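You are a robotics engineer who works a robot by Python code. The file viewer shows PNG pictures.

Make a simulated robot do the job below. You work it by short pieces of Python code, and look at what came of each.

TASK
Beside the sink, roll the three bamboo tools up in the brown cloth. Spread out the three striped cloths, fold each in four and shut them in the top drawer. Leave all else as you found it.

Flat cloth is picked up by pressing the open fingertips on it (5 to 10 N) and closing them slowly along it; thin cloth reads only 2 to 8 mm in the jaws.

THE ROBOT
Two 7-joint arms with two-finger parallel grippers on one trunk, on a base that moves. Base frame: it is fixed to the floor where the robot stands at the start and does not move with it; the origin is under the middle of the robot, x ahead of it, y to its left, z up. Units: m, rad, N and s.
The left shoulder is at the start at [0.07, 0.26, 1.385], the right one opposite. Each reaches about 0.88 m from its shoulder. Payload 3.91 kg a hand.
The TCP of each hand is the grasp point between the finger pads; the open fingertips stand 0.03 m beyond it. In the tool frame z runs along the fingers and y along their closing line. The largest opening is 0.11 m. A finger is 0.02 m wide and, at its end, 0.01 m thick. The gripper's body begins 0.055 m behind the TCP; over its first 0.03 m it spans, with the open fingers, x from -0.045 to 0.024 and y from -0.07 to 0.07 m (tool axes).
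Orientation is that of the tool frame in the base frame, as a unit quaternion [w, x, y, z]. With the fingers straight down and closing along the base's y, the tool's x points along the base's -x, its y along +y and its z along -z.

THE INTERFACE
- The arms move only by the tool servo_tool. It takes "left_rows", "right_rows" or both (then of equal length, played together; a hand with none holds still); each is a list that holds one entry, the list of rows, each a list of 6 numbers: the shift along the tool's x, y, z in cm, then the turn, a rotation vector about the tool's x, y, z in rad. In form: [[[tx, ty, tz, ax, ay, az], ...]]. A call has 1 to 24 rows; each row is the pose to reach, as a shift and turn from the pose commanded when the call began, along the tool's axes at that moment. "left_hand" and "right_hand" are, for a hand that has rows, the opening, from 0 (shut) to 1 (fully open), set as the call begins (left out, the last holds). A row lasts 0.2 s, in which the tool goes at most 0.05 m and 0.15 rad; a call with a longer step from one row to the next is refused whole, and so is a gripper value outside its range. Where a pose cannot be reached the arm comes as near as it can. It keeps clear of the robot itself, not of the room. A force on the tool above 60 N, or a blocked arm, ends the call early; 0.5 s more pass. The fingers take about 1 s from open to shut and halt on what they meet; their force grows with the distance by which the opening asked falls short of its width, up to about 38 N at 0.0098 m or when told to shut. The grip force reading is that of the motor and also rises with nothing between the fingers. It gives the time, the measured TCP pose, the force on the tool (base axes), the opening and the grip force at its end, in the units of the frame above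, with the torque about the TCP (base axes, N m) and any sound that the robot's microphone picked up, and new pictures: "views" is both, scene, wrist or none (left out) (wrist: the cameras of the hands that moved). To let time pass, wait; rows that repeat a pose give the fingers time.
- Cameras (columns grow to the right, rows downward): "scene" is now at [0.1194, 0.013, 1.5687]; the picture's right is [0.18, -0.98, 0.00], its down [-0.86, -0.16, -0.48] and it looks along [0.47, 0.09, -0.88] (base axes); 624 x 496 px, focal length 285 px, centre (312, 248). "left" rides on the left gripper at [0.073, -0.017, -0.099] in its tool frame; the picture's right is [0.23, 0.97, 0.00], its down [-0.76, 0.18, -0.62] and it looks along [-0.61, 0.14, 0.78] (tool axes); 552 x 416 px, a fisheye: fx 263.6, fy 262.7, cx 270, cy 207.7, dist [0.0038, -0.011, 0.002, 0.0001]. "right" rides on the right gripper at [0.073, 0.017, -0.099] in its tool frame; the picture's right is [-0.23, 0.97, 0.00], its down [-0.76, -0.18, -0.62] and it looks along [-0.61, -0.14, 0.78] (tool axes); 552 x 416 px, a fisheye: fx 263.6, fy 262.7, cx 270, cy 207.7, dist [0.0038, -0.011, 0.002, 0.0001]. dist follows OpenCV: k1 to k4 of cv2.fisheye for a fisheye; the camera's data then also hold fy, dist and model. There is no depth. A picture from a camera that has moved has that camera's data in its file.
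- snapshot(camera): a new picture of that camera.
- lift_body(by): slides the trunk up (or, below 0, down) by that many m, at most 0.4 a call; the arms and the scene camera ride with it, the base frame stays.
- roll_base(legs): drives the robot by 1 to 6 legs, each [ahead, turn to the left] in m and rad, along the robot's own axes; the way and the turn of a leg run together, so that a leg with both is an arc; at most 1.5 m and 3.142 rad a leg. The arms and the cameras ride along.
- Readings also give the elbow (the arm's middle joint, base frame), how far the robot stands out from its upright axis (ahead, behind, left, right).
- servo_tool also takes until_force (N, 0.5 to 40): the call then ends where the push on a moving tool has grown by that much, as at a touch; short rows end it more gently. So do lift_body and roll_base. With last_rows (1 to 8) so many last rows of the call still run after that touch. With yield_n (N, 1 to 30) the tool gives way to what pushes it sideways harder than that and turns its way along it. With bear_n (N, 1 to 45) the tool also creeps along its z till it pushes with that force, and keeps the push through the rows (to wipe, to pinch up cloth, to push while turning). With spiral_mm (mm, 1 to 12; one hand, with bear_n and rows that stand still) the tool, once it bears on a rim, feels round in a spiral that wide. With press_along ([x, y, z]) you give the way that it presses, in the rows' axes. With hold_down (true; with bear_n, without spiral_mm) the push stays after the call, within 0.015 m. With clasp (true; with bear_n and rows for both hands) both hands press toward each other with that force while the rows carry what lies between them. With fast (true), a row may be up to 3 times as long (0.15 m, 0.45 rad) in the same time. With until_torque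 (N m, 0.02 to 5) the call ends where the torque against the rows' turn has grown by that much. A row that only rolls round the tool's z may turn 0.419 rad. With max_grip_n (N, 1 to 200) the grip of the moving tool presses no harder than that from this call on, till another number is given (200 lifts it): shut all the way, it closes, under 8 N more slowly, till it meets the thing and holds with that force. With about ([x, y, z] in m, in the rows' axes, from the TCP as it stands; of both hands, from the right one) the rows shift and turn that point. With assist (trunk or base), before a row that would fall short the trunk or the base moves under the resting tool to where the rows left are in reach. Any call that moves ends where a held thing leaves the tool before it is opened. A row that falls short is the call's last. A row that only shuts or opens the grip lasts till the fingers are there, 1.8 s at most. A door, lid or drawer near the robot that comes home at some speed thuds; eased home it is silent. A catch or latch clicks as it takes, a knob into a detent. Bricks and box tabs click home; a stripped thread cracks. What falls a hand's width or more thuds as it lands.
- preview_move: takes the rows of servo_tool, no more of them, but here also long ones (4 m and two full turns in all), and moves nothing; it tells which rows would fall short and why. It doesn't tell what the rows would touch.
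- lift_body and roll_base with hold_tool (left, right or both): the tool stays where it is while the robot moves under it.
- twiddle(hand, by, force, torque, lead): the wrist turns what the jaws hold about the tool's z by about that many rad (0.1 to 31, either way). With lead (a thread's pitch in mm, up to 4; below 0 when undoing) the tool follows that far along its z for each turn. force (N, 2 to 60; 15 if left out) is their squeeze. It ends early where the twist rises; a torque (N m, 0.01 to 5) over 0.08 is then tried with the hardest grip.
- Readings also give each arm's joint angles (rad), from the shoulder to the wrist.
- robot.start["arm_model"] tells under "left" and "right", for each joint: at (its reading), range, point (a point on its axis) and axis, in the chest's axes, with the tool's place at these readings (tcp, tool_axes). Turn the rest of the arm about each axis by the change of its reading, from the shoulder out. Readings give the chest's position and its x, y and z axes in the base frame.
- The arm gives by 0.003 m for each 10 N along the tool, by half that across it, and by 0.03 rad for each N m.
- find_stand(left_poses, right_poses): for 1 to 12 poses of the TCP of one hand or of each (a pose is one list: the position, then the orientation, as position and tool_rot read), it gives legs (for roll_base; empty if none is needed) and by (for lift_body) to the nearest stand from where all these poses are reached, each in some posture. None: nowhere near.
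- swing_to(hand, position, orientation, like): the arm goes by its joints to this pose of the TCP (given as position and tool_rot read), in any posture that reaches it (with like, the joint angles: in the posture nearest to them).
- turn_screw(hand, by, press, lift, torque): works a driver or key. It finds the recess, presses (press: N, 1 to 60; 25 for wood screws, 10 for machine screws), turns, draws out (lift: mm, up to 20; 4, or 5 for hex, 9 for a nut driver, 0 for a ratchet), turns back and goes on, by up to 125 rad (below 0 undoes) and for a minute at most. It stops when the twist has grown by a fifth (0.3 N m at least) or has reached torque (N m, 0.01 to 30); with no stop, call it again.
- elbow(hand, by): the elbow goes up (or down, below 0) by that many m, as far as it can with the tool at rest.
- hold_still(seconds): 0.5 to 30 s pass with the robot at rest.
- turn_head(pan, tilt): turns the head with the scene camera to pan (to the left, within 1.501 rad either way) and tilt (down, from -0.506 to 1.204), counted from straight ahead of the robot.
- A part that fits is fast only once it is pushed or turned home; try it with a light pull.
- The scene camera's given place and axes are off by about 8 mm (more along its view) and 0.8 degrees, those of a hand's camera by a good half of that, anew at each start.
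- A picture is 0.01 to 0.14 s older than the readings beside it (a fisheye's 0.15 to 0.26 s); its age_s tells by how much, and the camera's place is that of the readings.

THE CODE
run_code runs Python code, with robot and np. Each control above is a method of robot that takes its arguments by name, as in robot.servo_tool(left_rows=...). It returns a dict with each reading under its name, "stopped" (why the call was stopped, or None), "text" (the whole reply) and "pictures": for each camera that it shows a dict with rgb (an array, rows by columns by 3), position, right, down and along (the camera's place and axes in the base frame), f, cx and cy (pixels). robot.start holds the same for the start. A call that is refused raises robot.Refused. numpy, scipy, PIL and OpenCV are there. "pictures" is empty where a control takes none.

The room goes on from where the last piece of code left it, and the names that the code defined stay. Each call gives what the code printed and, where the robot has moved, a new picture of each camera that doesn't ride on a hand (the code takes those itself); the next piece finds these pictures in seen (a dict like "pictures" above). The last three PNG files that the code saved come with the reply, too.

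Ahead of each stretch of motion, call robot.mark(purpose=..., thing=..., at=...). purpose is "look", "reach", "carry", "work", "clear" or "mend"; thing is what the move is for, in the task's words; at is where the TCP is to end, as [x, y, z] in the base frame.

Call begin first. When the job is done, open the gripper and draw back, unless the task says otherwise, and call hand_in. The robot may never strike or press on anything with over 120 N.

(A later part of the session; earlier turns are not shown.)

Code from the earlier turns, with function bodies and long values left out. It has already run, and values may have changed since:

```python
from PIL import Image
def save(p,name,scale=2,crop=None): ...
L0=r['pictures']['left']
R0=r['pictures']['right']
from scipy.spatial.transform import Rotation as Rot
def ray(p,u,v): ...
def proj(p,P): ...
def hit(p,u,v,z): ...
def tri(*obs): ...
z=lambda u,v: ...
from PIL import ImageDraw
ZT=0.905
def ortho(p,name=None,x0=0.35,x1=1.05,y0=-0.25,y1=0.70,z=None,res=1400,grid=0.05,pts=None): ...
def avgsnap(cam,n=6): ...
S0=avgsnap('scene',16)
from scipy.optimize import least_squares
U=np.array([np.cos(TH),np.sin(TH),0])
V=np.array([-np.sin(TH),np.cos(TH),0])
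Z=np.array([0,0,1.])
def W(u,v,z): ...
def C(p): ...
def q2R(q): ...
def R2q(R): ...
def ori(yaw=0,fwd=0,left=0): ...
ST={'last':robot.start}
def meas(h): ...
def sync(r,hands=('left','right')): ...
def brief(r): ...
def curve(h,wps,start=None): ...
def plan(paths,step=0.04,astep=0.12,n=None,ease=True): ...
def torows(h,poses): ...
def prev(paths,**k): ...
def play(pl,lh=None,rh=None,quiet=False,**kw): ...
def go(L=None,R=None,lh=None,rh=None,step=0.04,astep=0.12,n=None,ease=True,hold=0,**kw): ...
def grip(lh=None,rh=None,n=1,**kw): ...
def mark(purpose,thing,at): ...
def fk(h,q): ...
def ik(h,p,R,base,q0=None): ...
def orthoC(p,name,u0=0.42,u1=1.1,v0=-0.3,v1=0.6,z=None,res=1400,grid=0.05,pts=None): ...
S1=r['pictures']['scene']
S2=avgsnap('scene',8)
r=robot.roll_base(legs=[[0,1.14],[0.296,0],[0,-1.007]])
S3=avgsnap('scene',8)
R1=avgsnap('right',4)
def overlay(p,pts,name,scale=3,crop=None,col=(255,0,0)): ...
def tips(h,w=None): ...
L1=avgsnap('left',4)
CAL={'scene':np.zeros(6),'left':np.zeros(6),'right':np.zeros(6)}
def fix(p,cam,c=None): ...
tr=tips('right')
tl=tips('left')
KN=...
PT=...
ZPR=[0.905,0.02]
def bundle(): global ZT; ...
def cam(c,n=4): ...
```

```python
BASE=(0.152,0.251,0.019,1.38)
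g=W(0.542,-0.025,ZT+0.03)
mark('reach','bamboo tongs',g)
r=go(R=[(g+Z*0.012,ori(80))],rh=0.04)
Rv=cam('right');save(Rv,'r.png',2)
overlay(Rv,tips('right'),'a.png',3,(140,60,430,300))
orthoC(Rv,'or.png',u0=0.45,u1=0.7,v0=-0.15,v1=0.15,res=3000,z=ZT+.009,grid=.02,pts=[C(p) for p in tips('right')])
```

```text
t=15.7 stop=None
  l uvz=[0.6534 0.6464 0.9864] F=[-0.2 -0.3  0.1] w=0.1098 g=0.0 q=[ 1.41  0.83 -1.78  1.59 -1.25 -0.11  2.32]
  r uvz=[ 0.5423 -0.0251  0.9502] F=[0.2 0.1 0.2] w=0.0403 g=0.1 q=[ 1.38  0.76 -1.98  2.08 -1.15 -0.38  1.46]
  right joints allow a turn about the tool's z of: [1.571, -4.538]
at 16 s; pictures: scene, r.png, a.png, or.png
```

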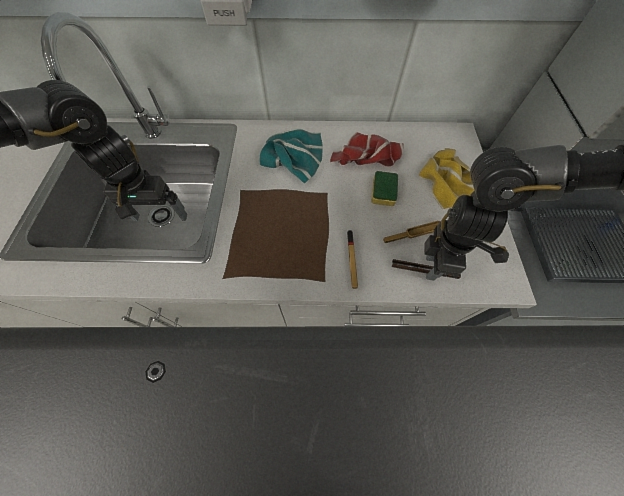

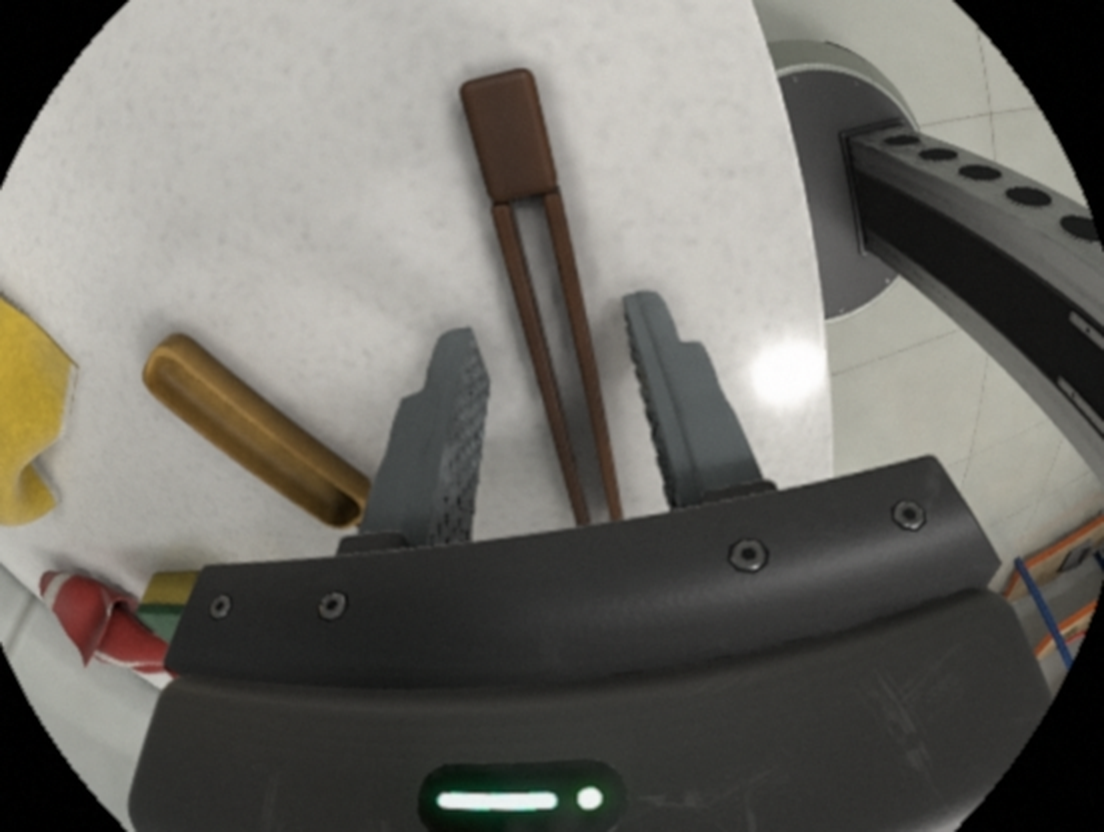

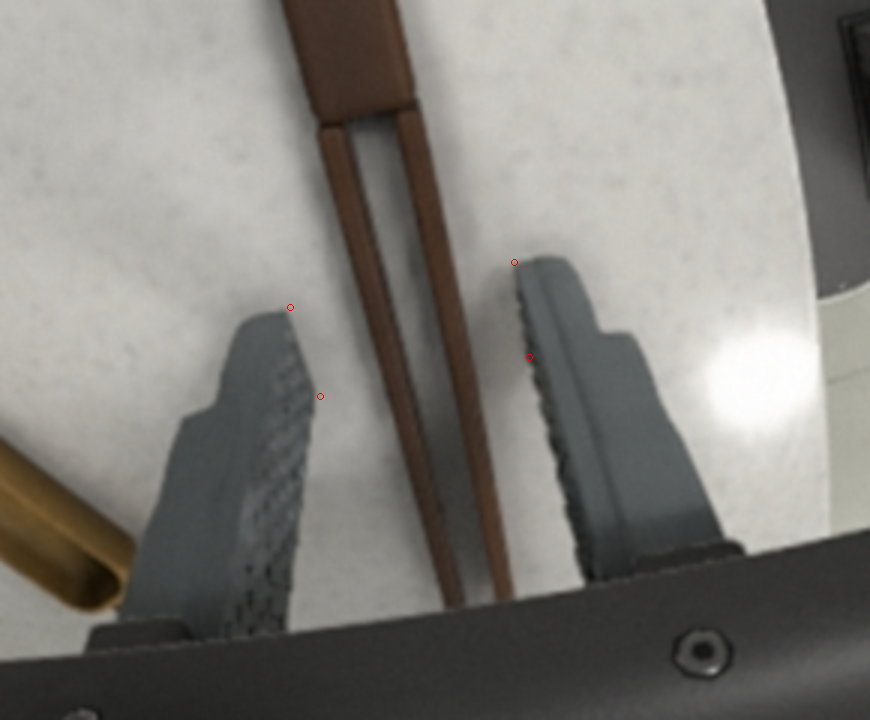

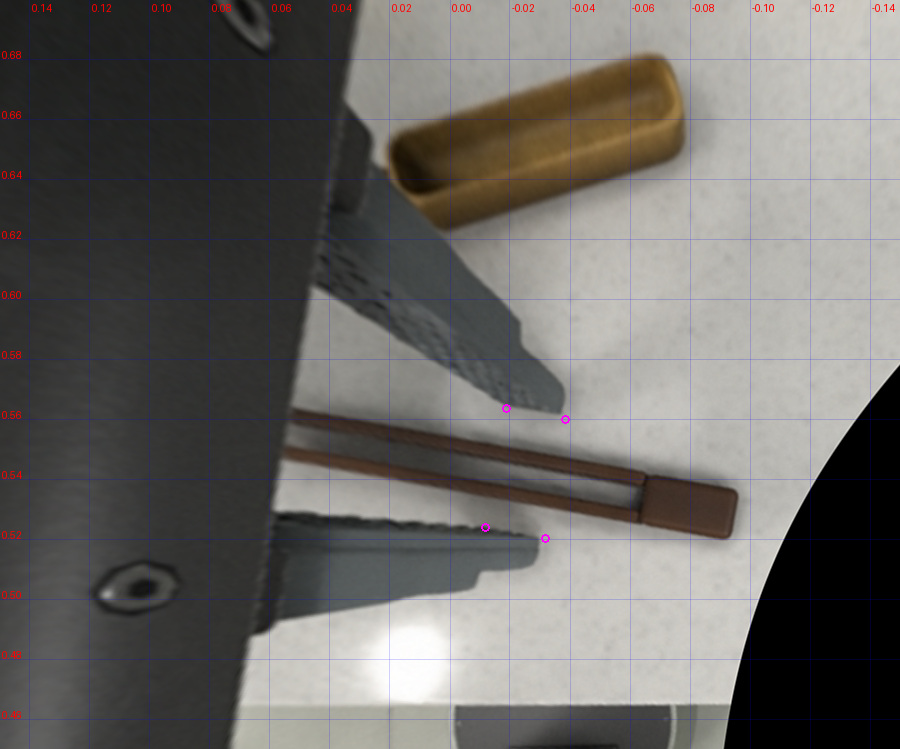

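```python
g=W(0.5415,-0.025,ZT+0.03-0.005)
r=go(R=[(g,ori(80))],step=0.003,ease=False,until_force=2.5)
print(r['text'][-400:])
```

```text
t=17.4 stop=stopped in row 6 (right hand): the force on the tool changed by as much as was asked; the commanded pose now lies on the row's line, as far along as the tool got
  l uvz=[0.6535 0.6462 0.9865] F=[-0.  -0.2  0. ] w=0.1098 g=0.0 q=[ 1.41  0.83 -1.78  1.59 -1.25 -0.11  2.32]
  r uvz=[ 0.5421 -0.0253  0.9401] F=[ 0.2 -0.1  0.1] w=0.0403 g=0.2 q=[ 1.35  0.76 -1.98  2.06 -1.13 -0.39  1.44]
  right joints allow a turn about the tool's z of: [1.571, -4.538]
  stopped in row 6 (right hand): the force on the tool changed by as much as was asked; the commanded pose now lies on the row's line, as far along as the tool got
robot x, y, heading: [0.117, 0.2687, 0.152]
stands out: [0.58, 0.28, 0.6, 0.58]
chest position: [0.1158, 0.2709, 1.3799]
chest axes: [[0.9879, 0.1554, -0.0001], [-0.1554, 0.9879, 0.0], [0.0001, 0.0001, 1.0]]
head pan, tilt: [0.002, 1.098]
stopped in row 6 (right hand): the force on the tool changed by as much as was asked; the commanded pose now lies on the row's line, as far along as the tool got
at 17 s; pictures: scene
```

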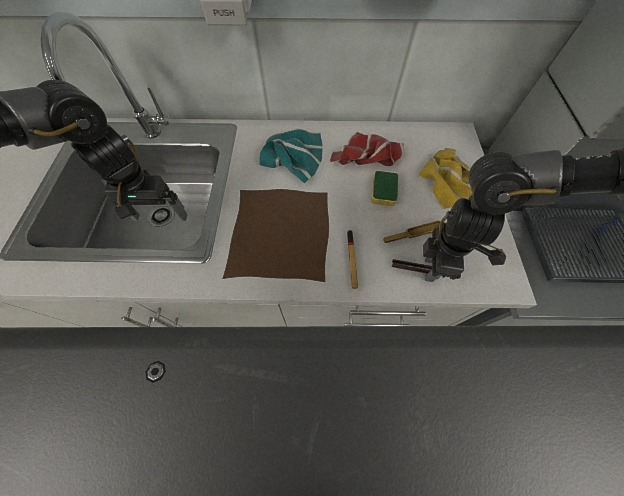

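```python
ZT=0.9095; ZG=0.9395
r=grip(rh=0,max_grip_n=10)
if 0.01<r['right_grip_width']<0.022:
    d=W(0.616,0.341,ZG+0.006)
    mark('carry','bamboo tongs',d)
    r=go(R=[(W(0.548,0.0,0.985),ori(81)),(W(0.61,0.30,0.99),ori(89)),(d,ori(90))])
    Rv=cam('right');save(Rv,'r.png',2)
    Sv=cam('scene');orthoC(Sv,'o.png',u0=0.45,u1=0.85,v0=-0.2,v1=0.55,res=2000,z=ZT+.006)
```

```text
t=19.4 stop=None
  l uvz=[0.6535 0.6463 0.9864] F=[-0.1 -0.5 -0.1] w=0.1098 g=0.0 q=[ 1.41  0.83 -1.78  1.59 -1.25 -0.11  2.32]
  r uvz=[ 0.542  -0.0252  0.9401] F=[ 0.4 -0.3  0.2] w=0.0175 g=6.5 q=[ 1.35  0.75 -1.98  2.06 -1.14 -0.39  1.45]
  right joints allow a turn about the tool's z of: [1.571, -4.538]
t=22.2 stop=None
  l uvz=[0.6535 0.6463 0.9865] F=[ 0.1 -0.   0.1] w=0.1098 g=0.1 q=[ 1.42  0.84 -1.78  1.6  -1.26 -0.11  2.32]
  r uvz=[0.618  0.3402 0.9459] F=[ 0.3 -0.2 -0.1] w=0.0175 g=6.1 q=[ 1.4  -0.26 -1.98  1.18 -1.17 -0.03  1.5 ]
  right joints allow a turn about the tool's z of: [1.571, -4.712]
at 22 s; pictures: scene, r.png, o.png
```

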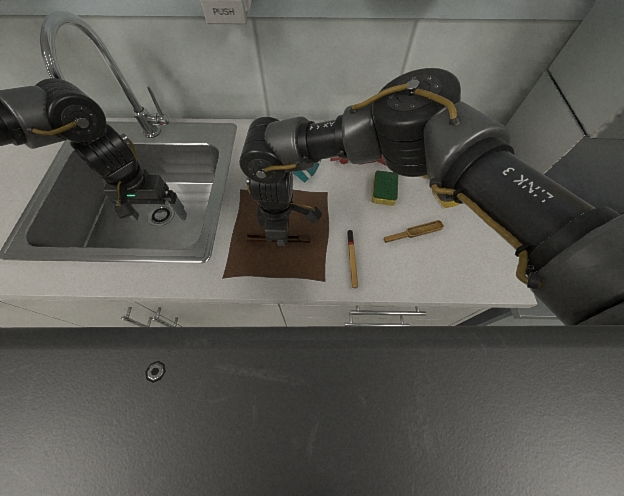

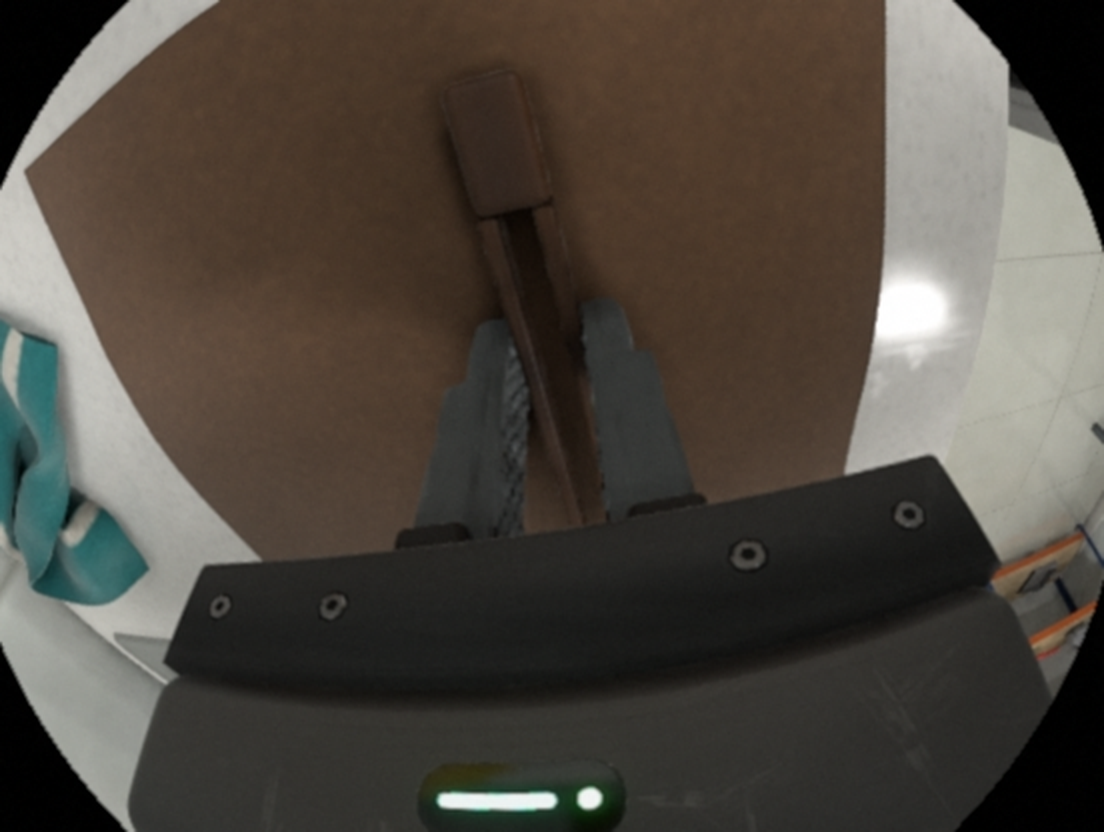

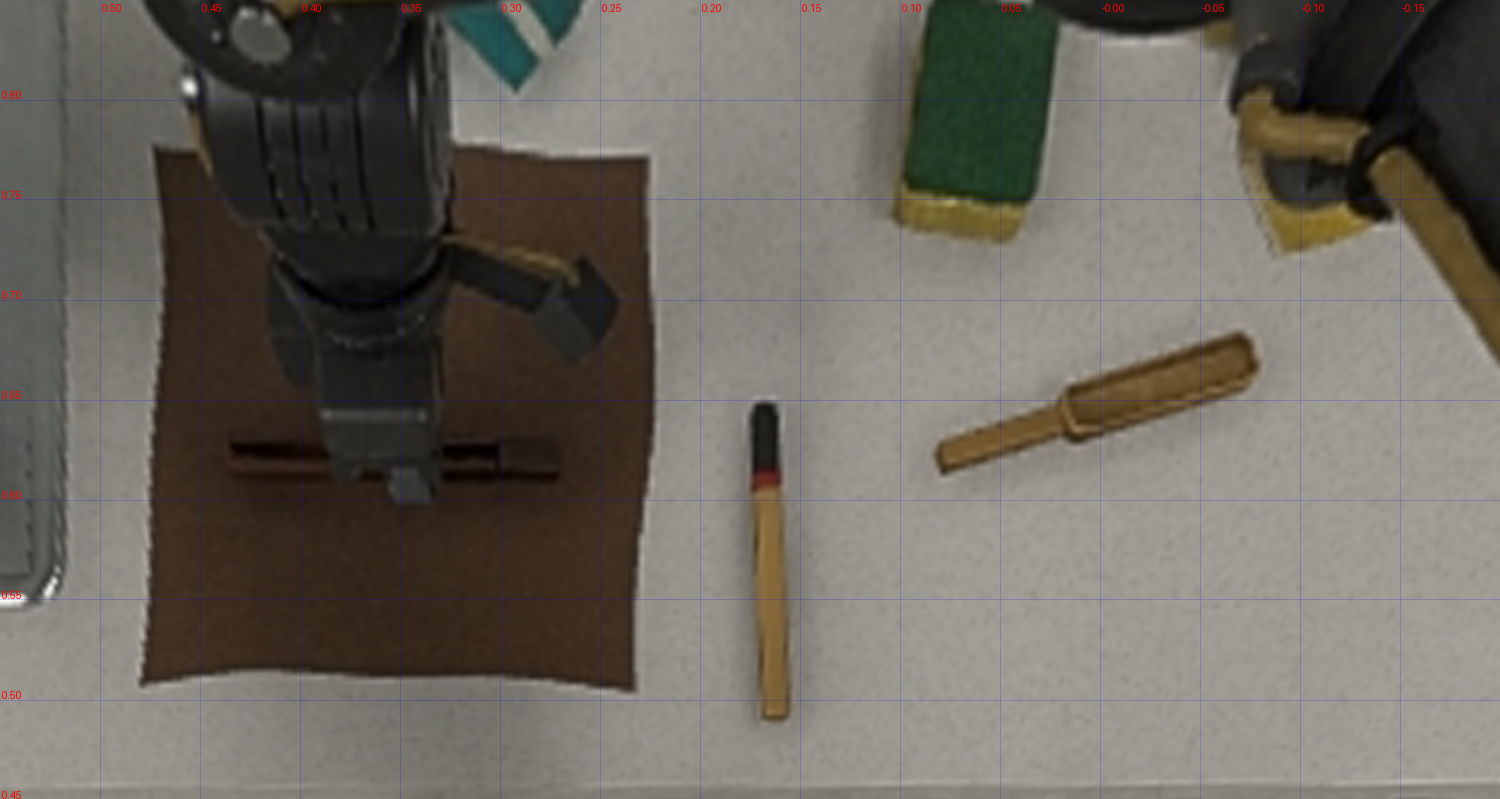

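```python
r=go(R=[(W(0.616,0.341,ZG+0.003),ori(90))],quiet=True)
mark('clear','bamboo tongs',W(0.616,0.341,0.97))
r=grip(rh=0.034)
g=W(0.566,0.1653,ZG+0.005)
mark('reach','bamboo brush',g)
r=go(R=[(W(0.615,0.335,0.975),ori(88)),(W(0.57,0.18,0.985),ori(8)),(g+Z*0.008,ori(2))])
Rv=cam('right');save(Rv,'r.png',2)
orthoC(Rv,'or.png',u0=0.45,u1=0.7,v0=0.05,v1=0.45,res=3000,z=ZT+.009,grid=.02,pts=[C(p) for p in tips('right')])
```

```text
t=23.5 stop=None
  l uvz=[0.6535 0.6465 0.9863] F=[ 0.2 -0.2 -0.1] w=0.1098 g=0.0 q=[ 1.42  0.84 -1.78  1.6  -1.26 -0.11  2.32]
  r uvz=[0.6182 0.3406 0.9431] F=[ 0.3 -0.1  0.1] w=0.0334 g=0.1 q=[ 1.39 -0.26 -1.98  1.18 -1.17 -0.03  1.5 ]
  right joints allow a turn about the tool's z of: [1.745, -4.712]
t=26.8 stop=None
  l uvz=[0.6534 0.6466 0.9861] F=[ 0.3 -0.3  0.3] w=0.1098 g=0.1 q=[ 1.41  0.83 -1.78  1.59 -1.25 -0.11  2.31]
  r uvz=[0.5755 0.1875 0.984 ] F=[ 0.1  0.1 -0.5] w=0.0334 g=0.2 q=[ 1.31  0.21 -1.69  1.82 -1.46 -0.29  3.01]
  right hand out of reach, approached as far as the arm can: row 14 (row 14: joint 5, 7 at its end (1 is at the shoulder); short by 0.018 m and 0.122 rad)
  right joints allow a turn about the tool's z of: [0.0, -6.283]
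at 27 s; pictures: scene, r.png, or.png
```

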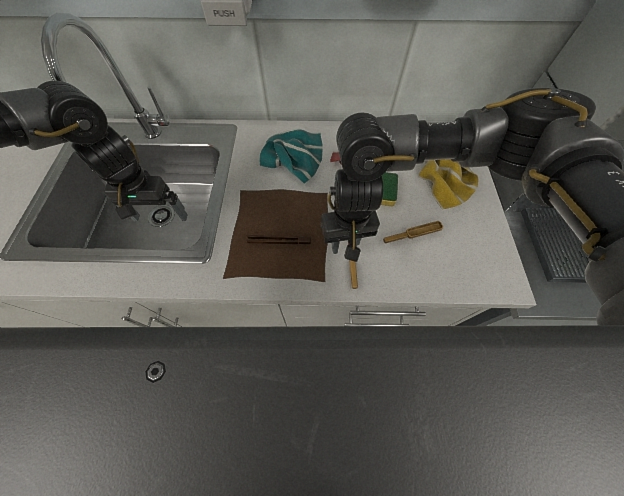

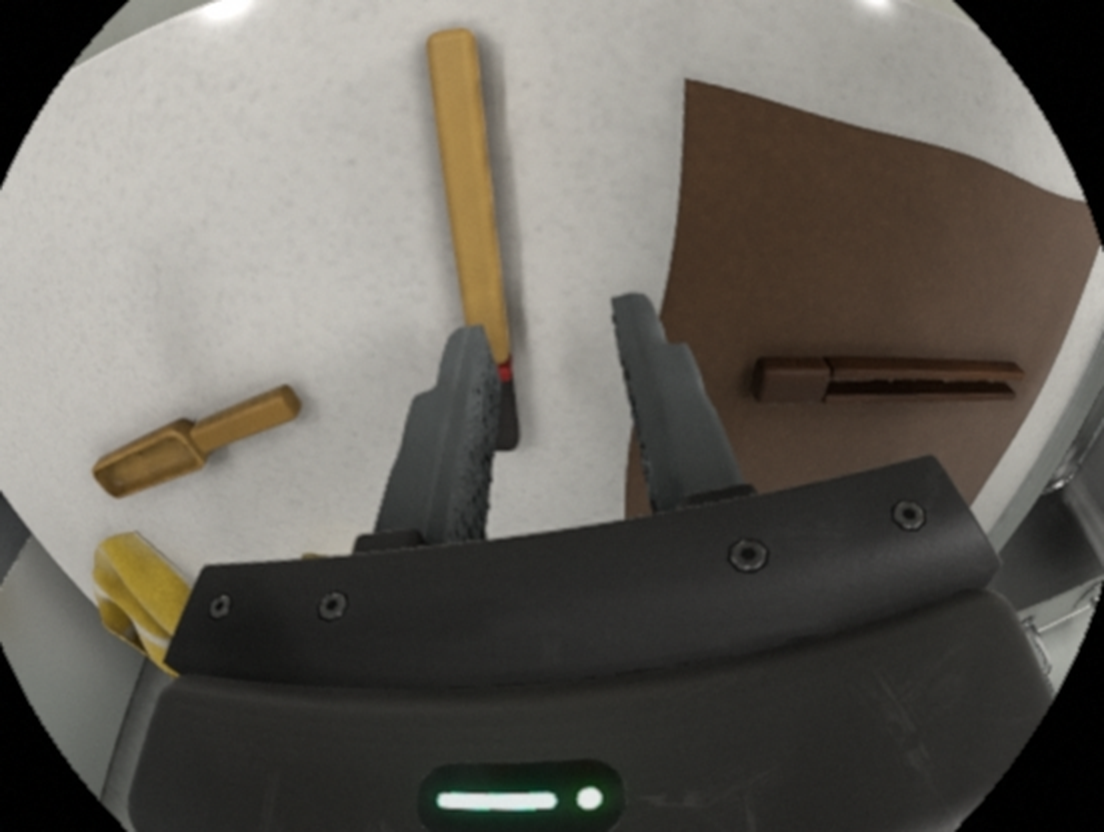

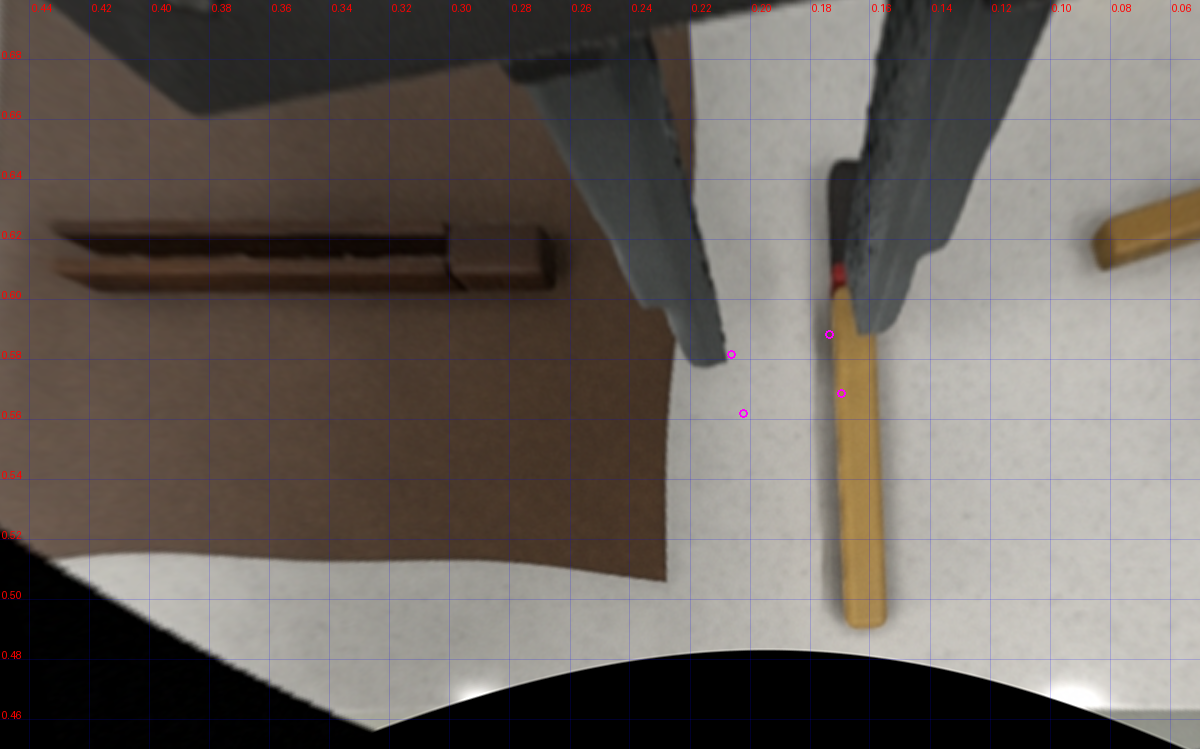

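```python
def pv(pl):
    kw={}
    for h in pl:
        ps=pl[h]
        if len(ps)>24: ps=[ps[int(round(i))] for i in np.linspace(0,len(ps)-1,24)]
        kw[h+'_rows']=[torows(h,ps)]
    return robot.preview_move(**kw)
def PV(L=None,R=None,**k):
    paths={h:w for h,w in(('left',L),('right',R)) if w is not None}
    t=pv(plan(paths,**k))['text'];print(t);return t
print(C(meas('right')[0]),(ori(0).inv()*meas('right')[1]).as_rotvec(degrees=True))
for y,f,l in [(2,0,0),(2,15,0),(2,-15,0),(6,0,0),(182,0,0)]:
    print(y,f,l,ik('right',g,ori(y,f,l),BASE));PV(R=[(g+Z*.02,ori(y,f,l)),(g,ori(y,f,l))])
PV(R=[(g+Z*.02,ori(90))])
print(robot.preview_move(right_rows=[[[0,0,0,0,0,0]]]))
```

```text
[0.5755 0.1875 0.984 ] [ -0.4581751   -0.03051364 -11.49265516]
2 0 0 (array([ 1.17,  0.28, -1.63,  1.77, -1.45, -0.38,  2.98]), np.float64(0.007), np.float64(0.055))
right hand would fall short: row 1, 2 (row 1: joint 5, 7 at its end (1 is at the shoulder); short by 0.021 m and 0.105 rad; another posture of the arm reaches the last pose; with assist the robot looks for a place from which the rows are in reach)
2 15 0 (array([ 1.05,  0.34, -1.56,  1.91, -1.45, -0.74,  2.98]), np.float64(0.015), np.float64(0.117))
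right hand would fall short: row 1, 2, 3, 4, 5 (row 1: joint 5, 7 at its end (1 is at the shoulder); short by 0.006 m and 0.035 rad; another posture of the arm reaches the last pose; with assist the robot looks for a place from which the rows are in reach)
2 -15 0 (array([ 1.23,  0.23, -1.68,  1.59, -1.44, -0.08,  2.92]), np.float64(0.0), np.float64(0.0))
every row is in reach
6 0 0 (array([ 1.19,  0.26, -1.66,  1.79, -1.45, -0.39,  2.98]), np.float64(0.003), np.float64(0.024))
right hand would fall short: row 1 (row 1: joint 5, 7 at its end (1 is at the shoulder); short by 0.018 m and 0.052 rad; another posture of the arm reaches the last pose; with assist the robot looks for a place from which the rows are in reach)
182 0 0 (array([ 1.46,  0.16, -2.09,  1.85, -1.07, -0.24,  0.06]), np.float64(0.0), np.float64(0.0))
every row is in reach
every row is in reach
{'stopped': None, 'text': 'every row is in reach', 'every row is in reach': '', 'pictures': {}}
at 27 s; pictures: scene
```

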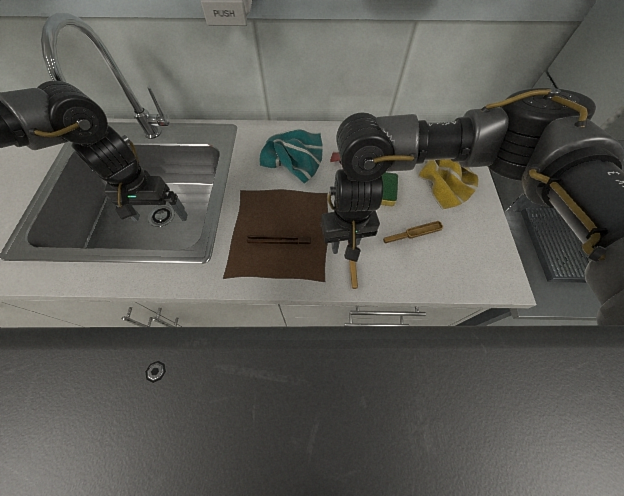

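```python
_play=play
def play(pl,lh=None,rh=None,quiet=False,check=True,**kw):
    if check:
        t=pv(pl)['text']
        if 'every row is in reach' not in t: raise RuntimeError(t)
    return _play(pl,lh,rh,quiet,**kw)
def tipTCP(tip,R,low=True):
    """TCP for a fingertip-centre place; with low, the lowest finger corner is at tip's z"""
    p=np.array(tip,float)-R.apply([0,0,0.03])
    if low: p=p+Z*abs(R.apply([0.01,0,0])[2])
    return p
Rg=ori(2,-12);g=tipTCP(W(0.566,0.1652,ZT+0.001),Rg)
Rp=ori(90,0,-12);d=tipTCP(W(0.617,0.349,ZT+0.016),Rp)
PV(R=[(g+Z*.02,Rg),(g,Rg),(g+Z*.03,Rg),(d+Z*.02,Rp),(d,Rp)])
mark('reach','bamboo brush',g)
r=go(R=[(g+Z*.018,Rg),(g,Rg)],step=0.02)
Rv=cam('right');save(Rv,'r.png',2)
```

```text
right hand would fall short: row 15, 16, 17, 18 (row 15: joint 2, 5 at its end (1 is at the shoulder); short by 0.008 m and 0.052 rad; no clear posture reaches the last pose from here; it does with the base 0.1 m ahead and 0.0 to the left and the trunk moved by -0.15; it does with the tool turned by [0.157, 0.209, -0.035] rad about the base axes; with assist the robot looks for a place from which the rows are in reach)
t=28.2 stop=None
  l uvz=[0.6535 0.6463 0.9865] F=[-0.1  0.1  0.5] w=0.1098 g=0.0 q=[ 1.41  0.83 -1.78  1.59 -1.25 -0.11  2.32]
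  r uvz=[0.5717 0.165  0.9418] F=[0.3 0.1 0. ] w=0.0334 g=0.1 q=[ 1.34  0.22 -1.87  1.65 -1.27 -0.04  2.98]
  right joints allow a turn about the tool's z of: [0.0, -6.109]
at 28 s; pictures: scene, r.png
```

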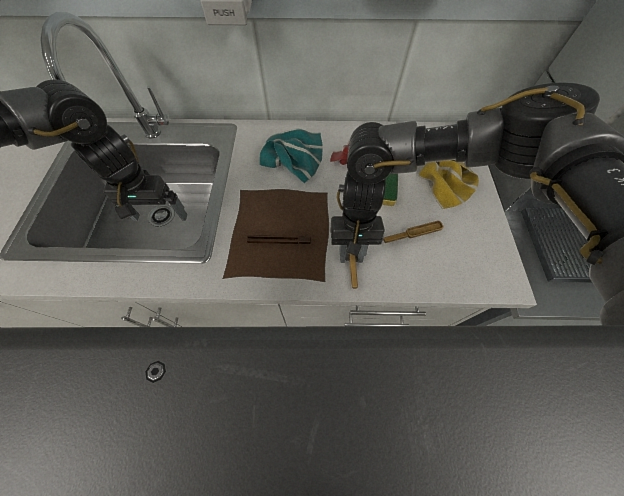

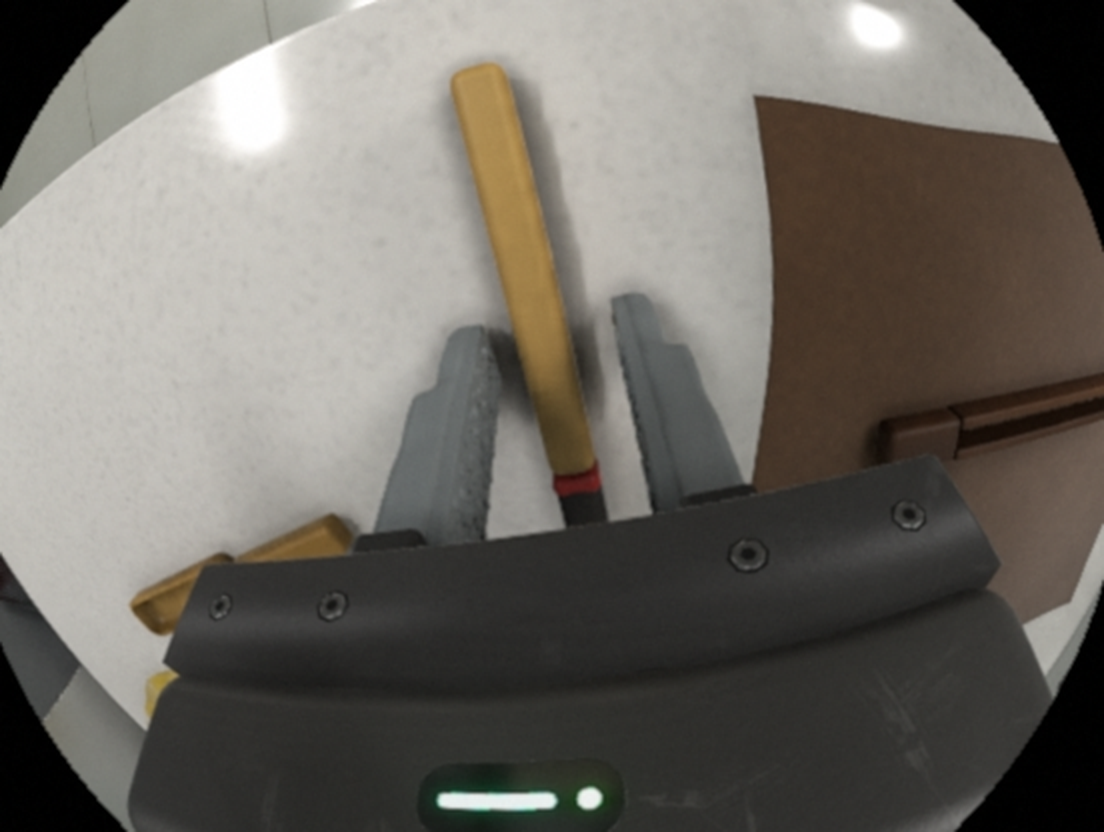

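```python
for vv,l in [(0.349,-8),(0.349,-6),(0.34,-9),(0.335,-12),(0.325,-12),(0.315,-12)]:
    Rp=ori(90,0,l);d=tipTCP(W(0.617,vv,ZT+0.016),Rp)
    print(vv,l,ik('right',d,Rp,BASE),end=' ');PV(R=[(g+Z*.03,ori(8,-12)),(d+Z*.02,Rp),(d,Rp)])
```

```text
0.349 -8 (array([ 1.29, -0.38, -1.78,  0.91, -1.45, -0.17,  1.33]), np.float64(0.003), np.float64(0.02)) every row is in reach
0.349 -6 (array([ 1.33, -0.38, -1.86,  0.94, -1.38, -0.08,  1.37]), np.float64(0.0), np.float64(0.0)) every row is in reach
0.34 -9 (array([ 1.31, -0.38, -1.82,  0.92, -1.45, -0.14,  1.35]), np.float64(0.002), np.float64(0.013)) every row is in reach
0.335 -12 (array([ 1.33, -0.38, -1.86,  0.95, -1.45, -0.11,  1.38]), np.float64(0.005), np.float64(0.042)) right hand would fall short: row 15 (row 15: joint 2, 5 at its end (1 is at the shoulder); short by 0.02 m and 0.0 rad; the last pose is in reach with the trunk moved by -0.05 m; with assist the robot looks for a place from which the rows are in reach)
0.325 -12 (array([ 1.34, -0.38, -1.89,  0.95, -1.45, -0.08,  1.39]), np.float64(0.003), np.float64(0.02)) every row is in reach
0.315 -12 (array([ 1.36, -0.38, -1.94,  0.97, -1.43, -0.04,  1.41]), np.float64(0.0), np.float64(0.0)) every row is in reach
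at 28 s; pictures: scene
```

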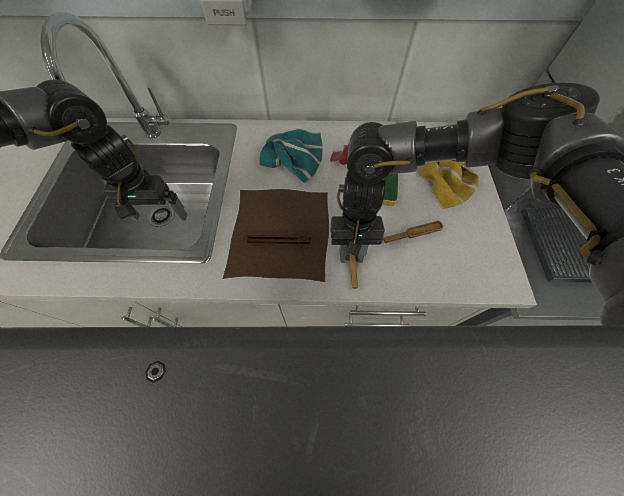

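```python
r=grip(rh=0,max_grip_n=10,check=False)
Rp=ori(90,0,-8);d=tipTCP(W(0.616,0.345,ZT+0.024),Rp)
mark('carry','bamboo brush',d)
r=go(R=[(g+Z*.03+V*.01,ori(12,-12)),(d+Z*.018-V*.03,ori(86,0,-8)),(d,Rp)])
Rv=cam('right');save(Rv,'r.png',2)
Sv=cam('scene');orthoC(Sv,'o.png',u0=0.45,u1=0.85,v0=-0.2,v1=0.55,res=2000,z=ZT+.02)
```

```text
t=30.0 stop=None
  l uvz=[0.6535 0.6464 0.9864] F=[-0.1 -0.3  0.3] w=0.1098 g=0.2 q=[ 1.41  0.83 -1.78  1.59 -1.25 -0.11  2.32]
  r uvz=[0.5712 0.165  0.9418] F=[0. 0. 0.] w=0.0133 g=10.3 q=[ 1.34  0.22 -1.87  1.65 -1.27 -0.05  2.98]
  right joints allow a turn about the tool's z of: [0.0, -6.109]
t=33.6 stop=None
  l uvz=[0.6537 0.6458 0.9865] F=[ 0.1 -0.2  0.1] w=0.1098 g=0.1 q=[ 1.41  0.83 -1.78  1.59 -1.25 -0.11  2.32]
  r uvz=[0.6156 0.3479 0.9644] F=[-0.  -0.3  0.1] w=0.0133 g=10.8 q=[ 1.43 -0.41 -2.03  1.02 -1.3   0.08  1.48]
  right joints allow a turn about the tool's z of: [1.571, -4.363]
at 34 s; pictures: scene, r.png, o.png
```

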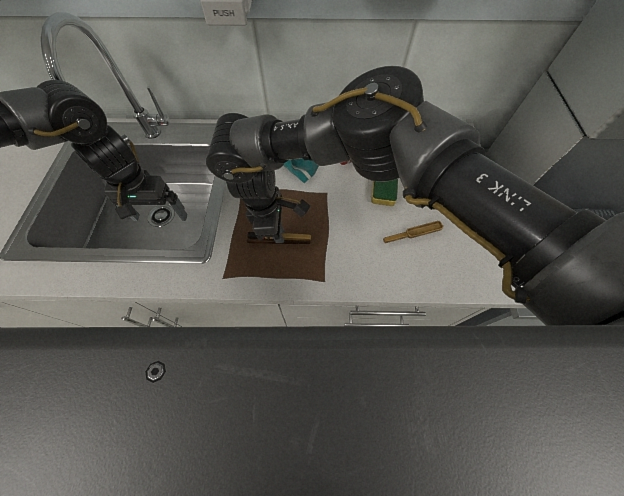

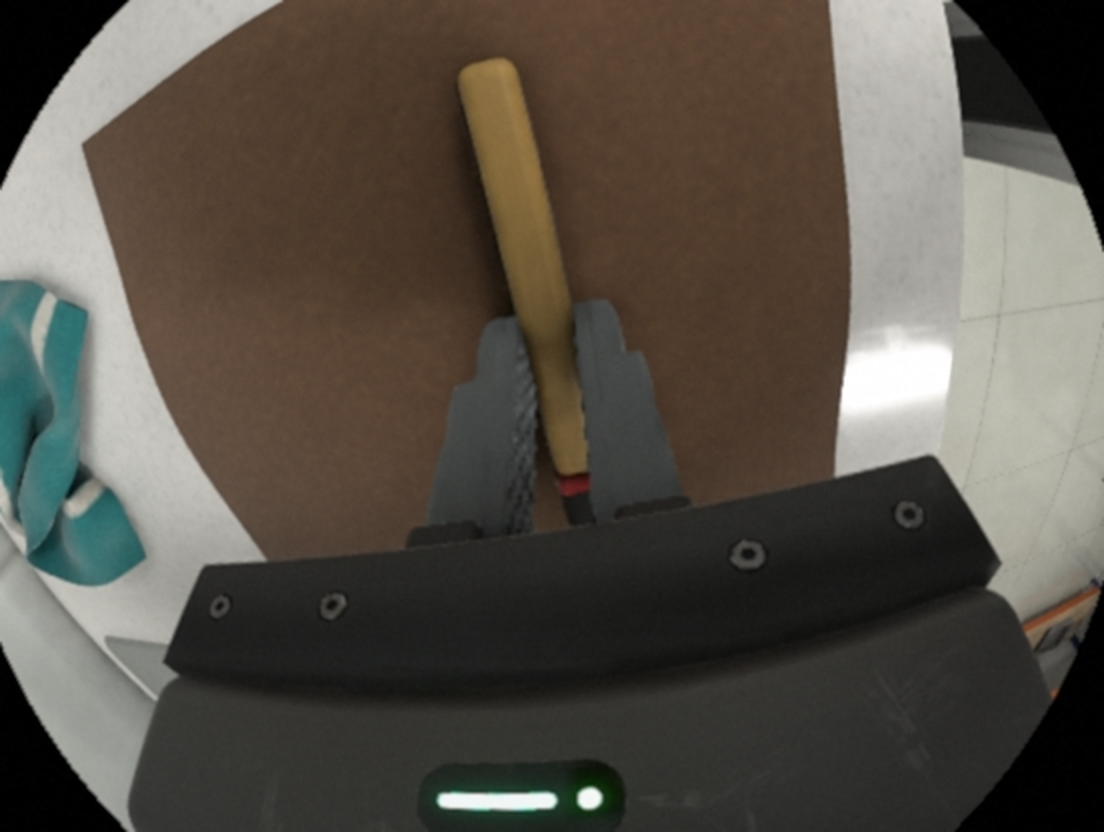

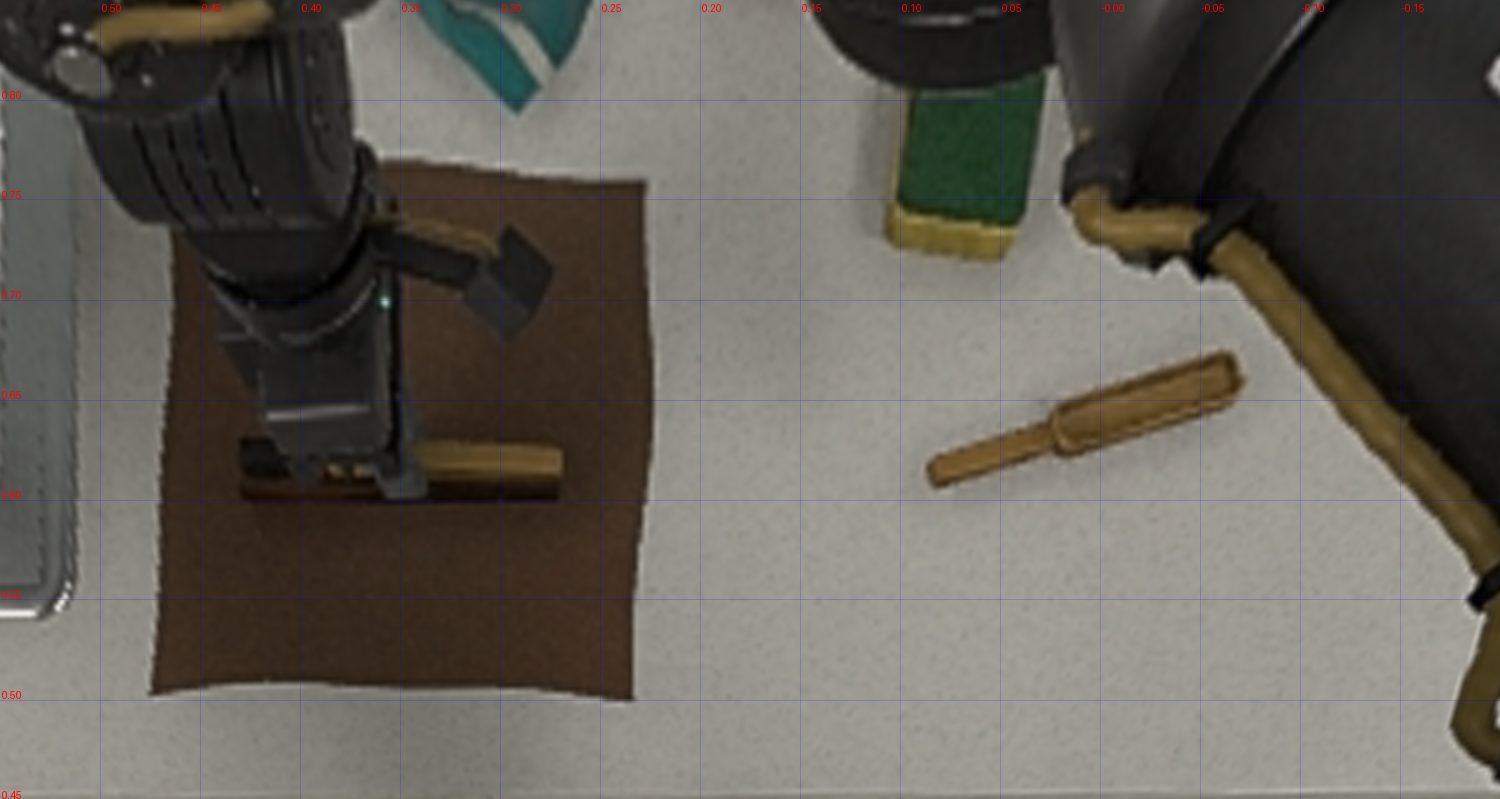

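```python
r=go(R=[(d+U*0.0015-Z*0.008,Rp)],step=0.004,ease=False)
mark('clear','bamboo brush',d+Z*.03)
r=grip(rh=0.04,check=False,quiet=True)
# scoop: axis from (0.621,0.081) to (0.670,-0.076)
ang=np.degrees(np.arctan2(0.049,0.157));print(ang)
Rg=ori(90+ang);g=W(0.645,0.004,ZG+0.008)
mark('reach','bamboo scoop',g)
r=go(R=[(d+Z*.025-V*.02,ori(90,0,-4)),(g+Z*.045+V*.04,Rg),(g+Z*.012,Rg)],rh=0.048)
Rv=cam('right');save(Rv,'r.png',2)
orthoC(Rv,'or.png',u0=0.55,u1=0.75,v0=-0.12,v1=0.15,res=3000,z=ZT+.017,grid=.02,pts=[C(p) for p in tips('right')])
Sv=cam('scene');orthoC(Sv,'o.png',u0=0.45,u1=0.85,v0=0.1,v1=0.55,res=2000,z=ZT+.02)
```

```text
t=34.6 stop=None
  l uvz=[0.6535 0.6465 0.9863] F=[-0.1  0.2  0.1] w=0.1098 g=0.0 q=[ 1.41  0.83 -1.78  1.59 -1.25 -0.11  2.31]
  r uvz=[0.617  0.3486 0.9568] F=[-0.1  0.6  1.2] w=0.0133 g=10.2 q=[ 1.39 -0.41 -2.    0.96 -1.33  0.04  1.44]
  right joints allow a turn about the tool's z of: [1.571, -4.363]
17.333242707715637
t=38.1 stop=None
  l uvz=[0.6536 0.6461 0.9864] F=[-0.1  0.   0.2] w=0.1098 g=0.0 q=[ 1.41  0.83 -1.78  1.59 -1.25 -0.11  2.32]
  r uvz=[0.6447 0.0032 0.9603] F=[0.1 0.2 0. ] w=0.0483 g=0.0 q=[ 1.5   0.58 -2.05  1.74 -1.07 -0.14  0.86]
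  right joints allow a turn about the tool's z of: [2.269, -4.014]
at 38 s; pictures: scene, r.png, or.png, o.png
```

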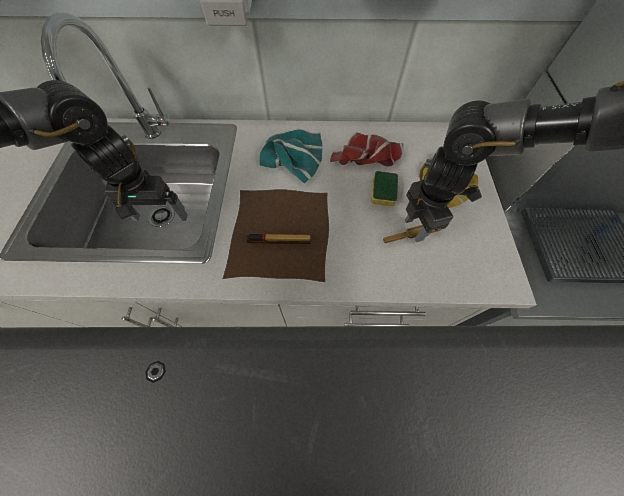

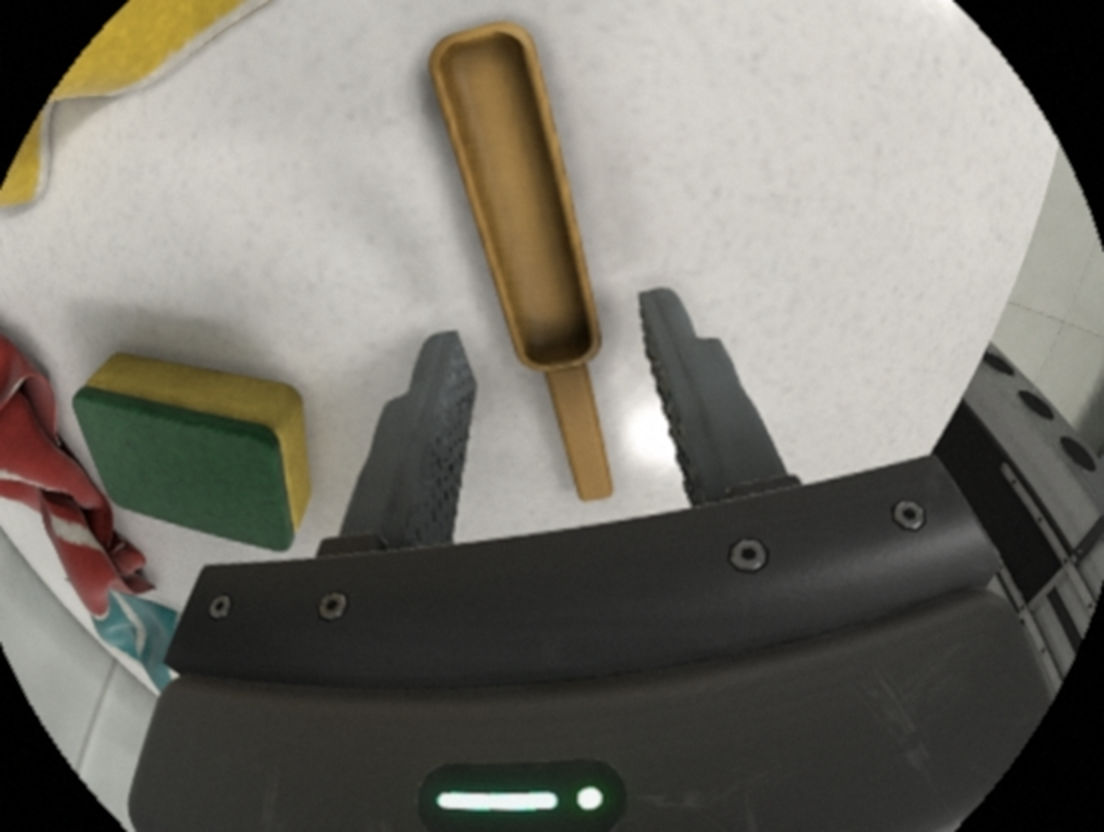

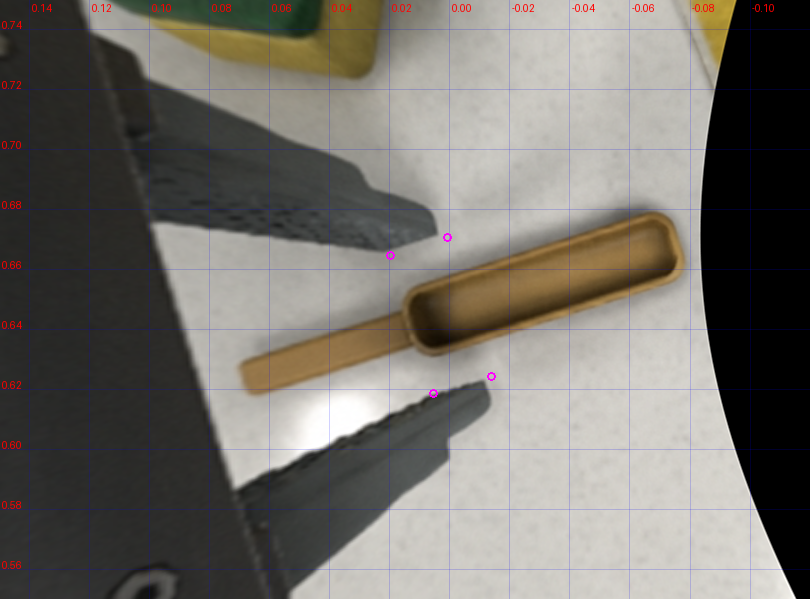

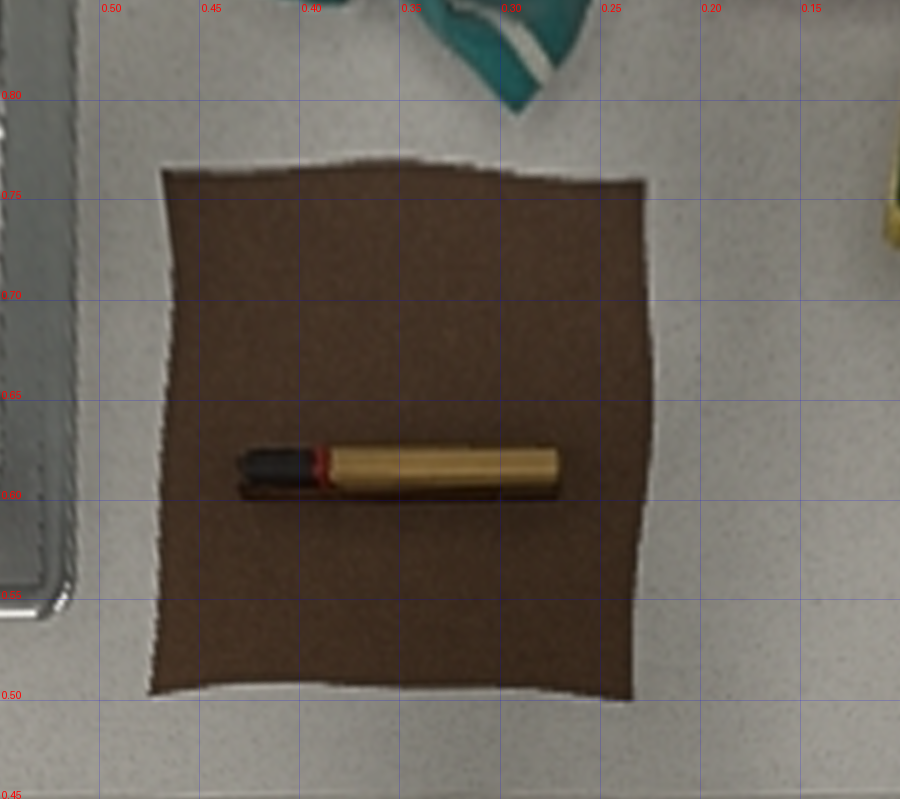

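```python
Rg=ori(107);g=W(0.649,-0.010,ZG+0.005)
r=go(R=[(g,Rg)],step=0.02,quiet=True)
r=grip(rh=0,max_grip_n=10,check=False)
d=W(0.6505,0.340,ZG+0.009)
mark('carry','bamboo scoop',d)
r=go(R=[(g+Z*.04+V*.03,ori(104)),(d+Z*.04-V*.02,ori(90)),(d+Z*0.018,ori(90))])
Rv=cam('right');save(Rv,'r.png',2)
orthoC(Rv,'or.png',u0=0.55,u1=0.75,v0=0.22,v1=0.48,res=3000,z=ZT+.025,grid=.02,pts=[C(p) for p in tips('right')])
```

```text
t=41.0 stop=None
  l uvz=[0.6536 0.6462 0.9864] F=[ 0.1 -0.   0.1] w=0.1098 g=0.0 q=[ 1.41  0.83 -1.78  1.59 -1.25 -0.11  2.32]
  r uvz=[ 0.6492 -0.0107  0.9454] F=[-0.1  0.   0.6] w=0.0255 g=10.1 q=[ 1.47  0.59 -2.06  1.69 -1.04 -0.14  0.8 ]
  right joints allow a turn about the tool's z of: [2.269, -3.84]
t=43.7 stop=None
  l uvz=[0.6538 0.6463 0.9864] F=[-0.1  0.1 -0.1] w=0.1098 g=0.1 q=[ 1.42  0.83 -1.78  1.59 -1.25 -0.11  2.32]
  r uvz=[0.65   0.3398 0.9659] F=[ 0.   0.1 -0.2] w=0.0255 g=10.1 q=[ 1.42 -0.28 -1.94  1.05 -1.22  0.03  1.38]
  right joints allow a turn about the tool's z of: [1.745, -4.712]
at 44 s; pictures: scene, r.png, or.png
```

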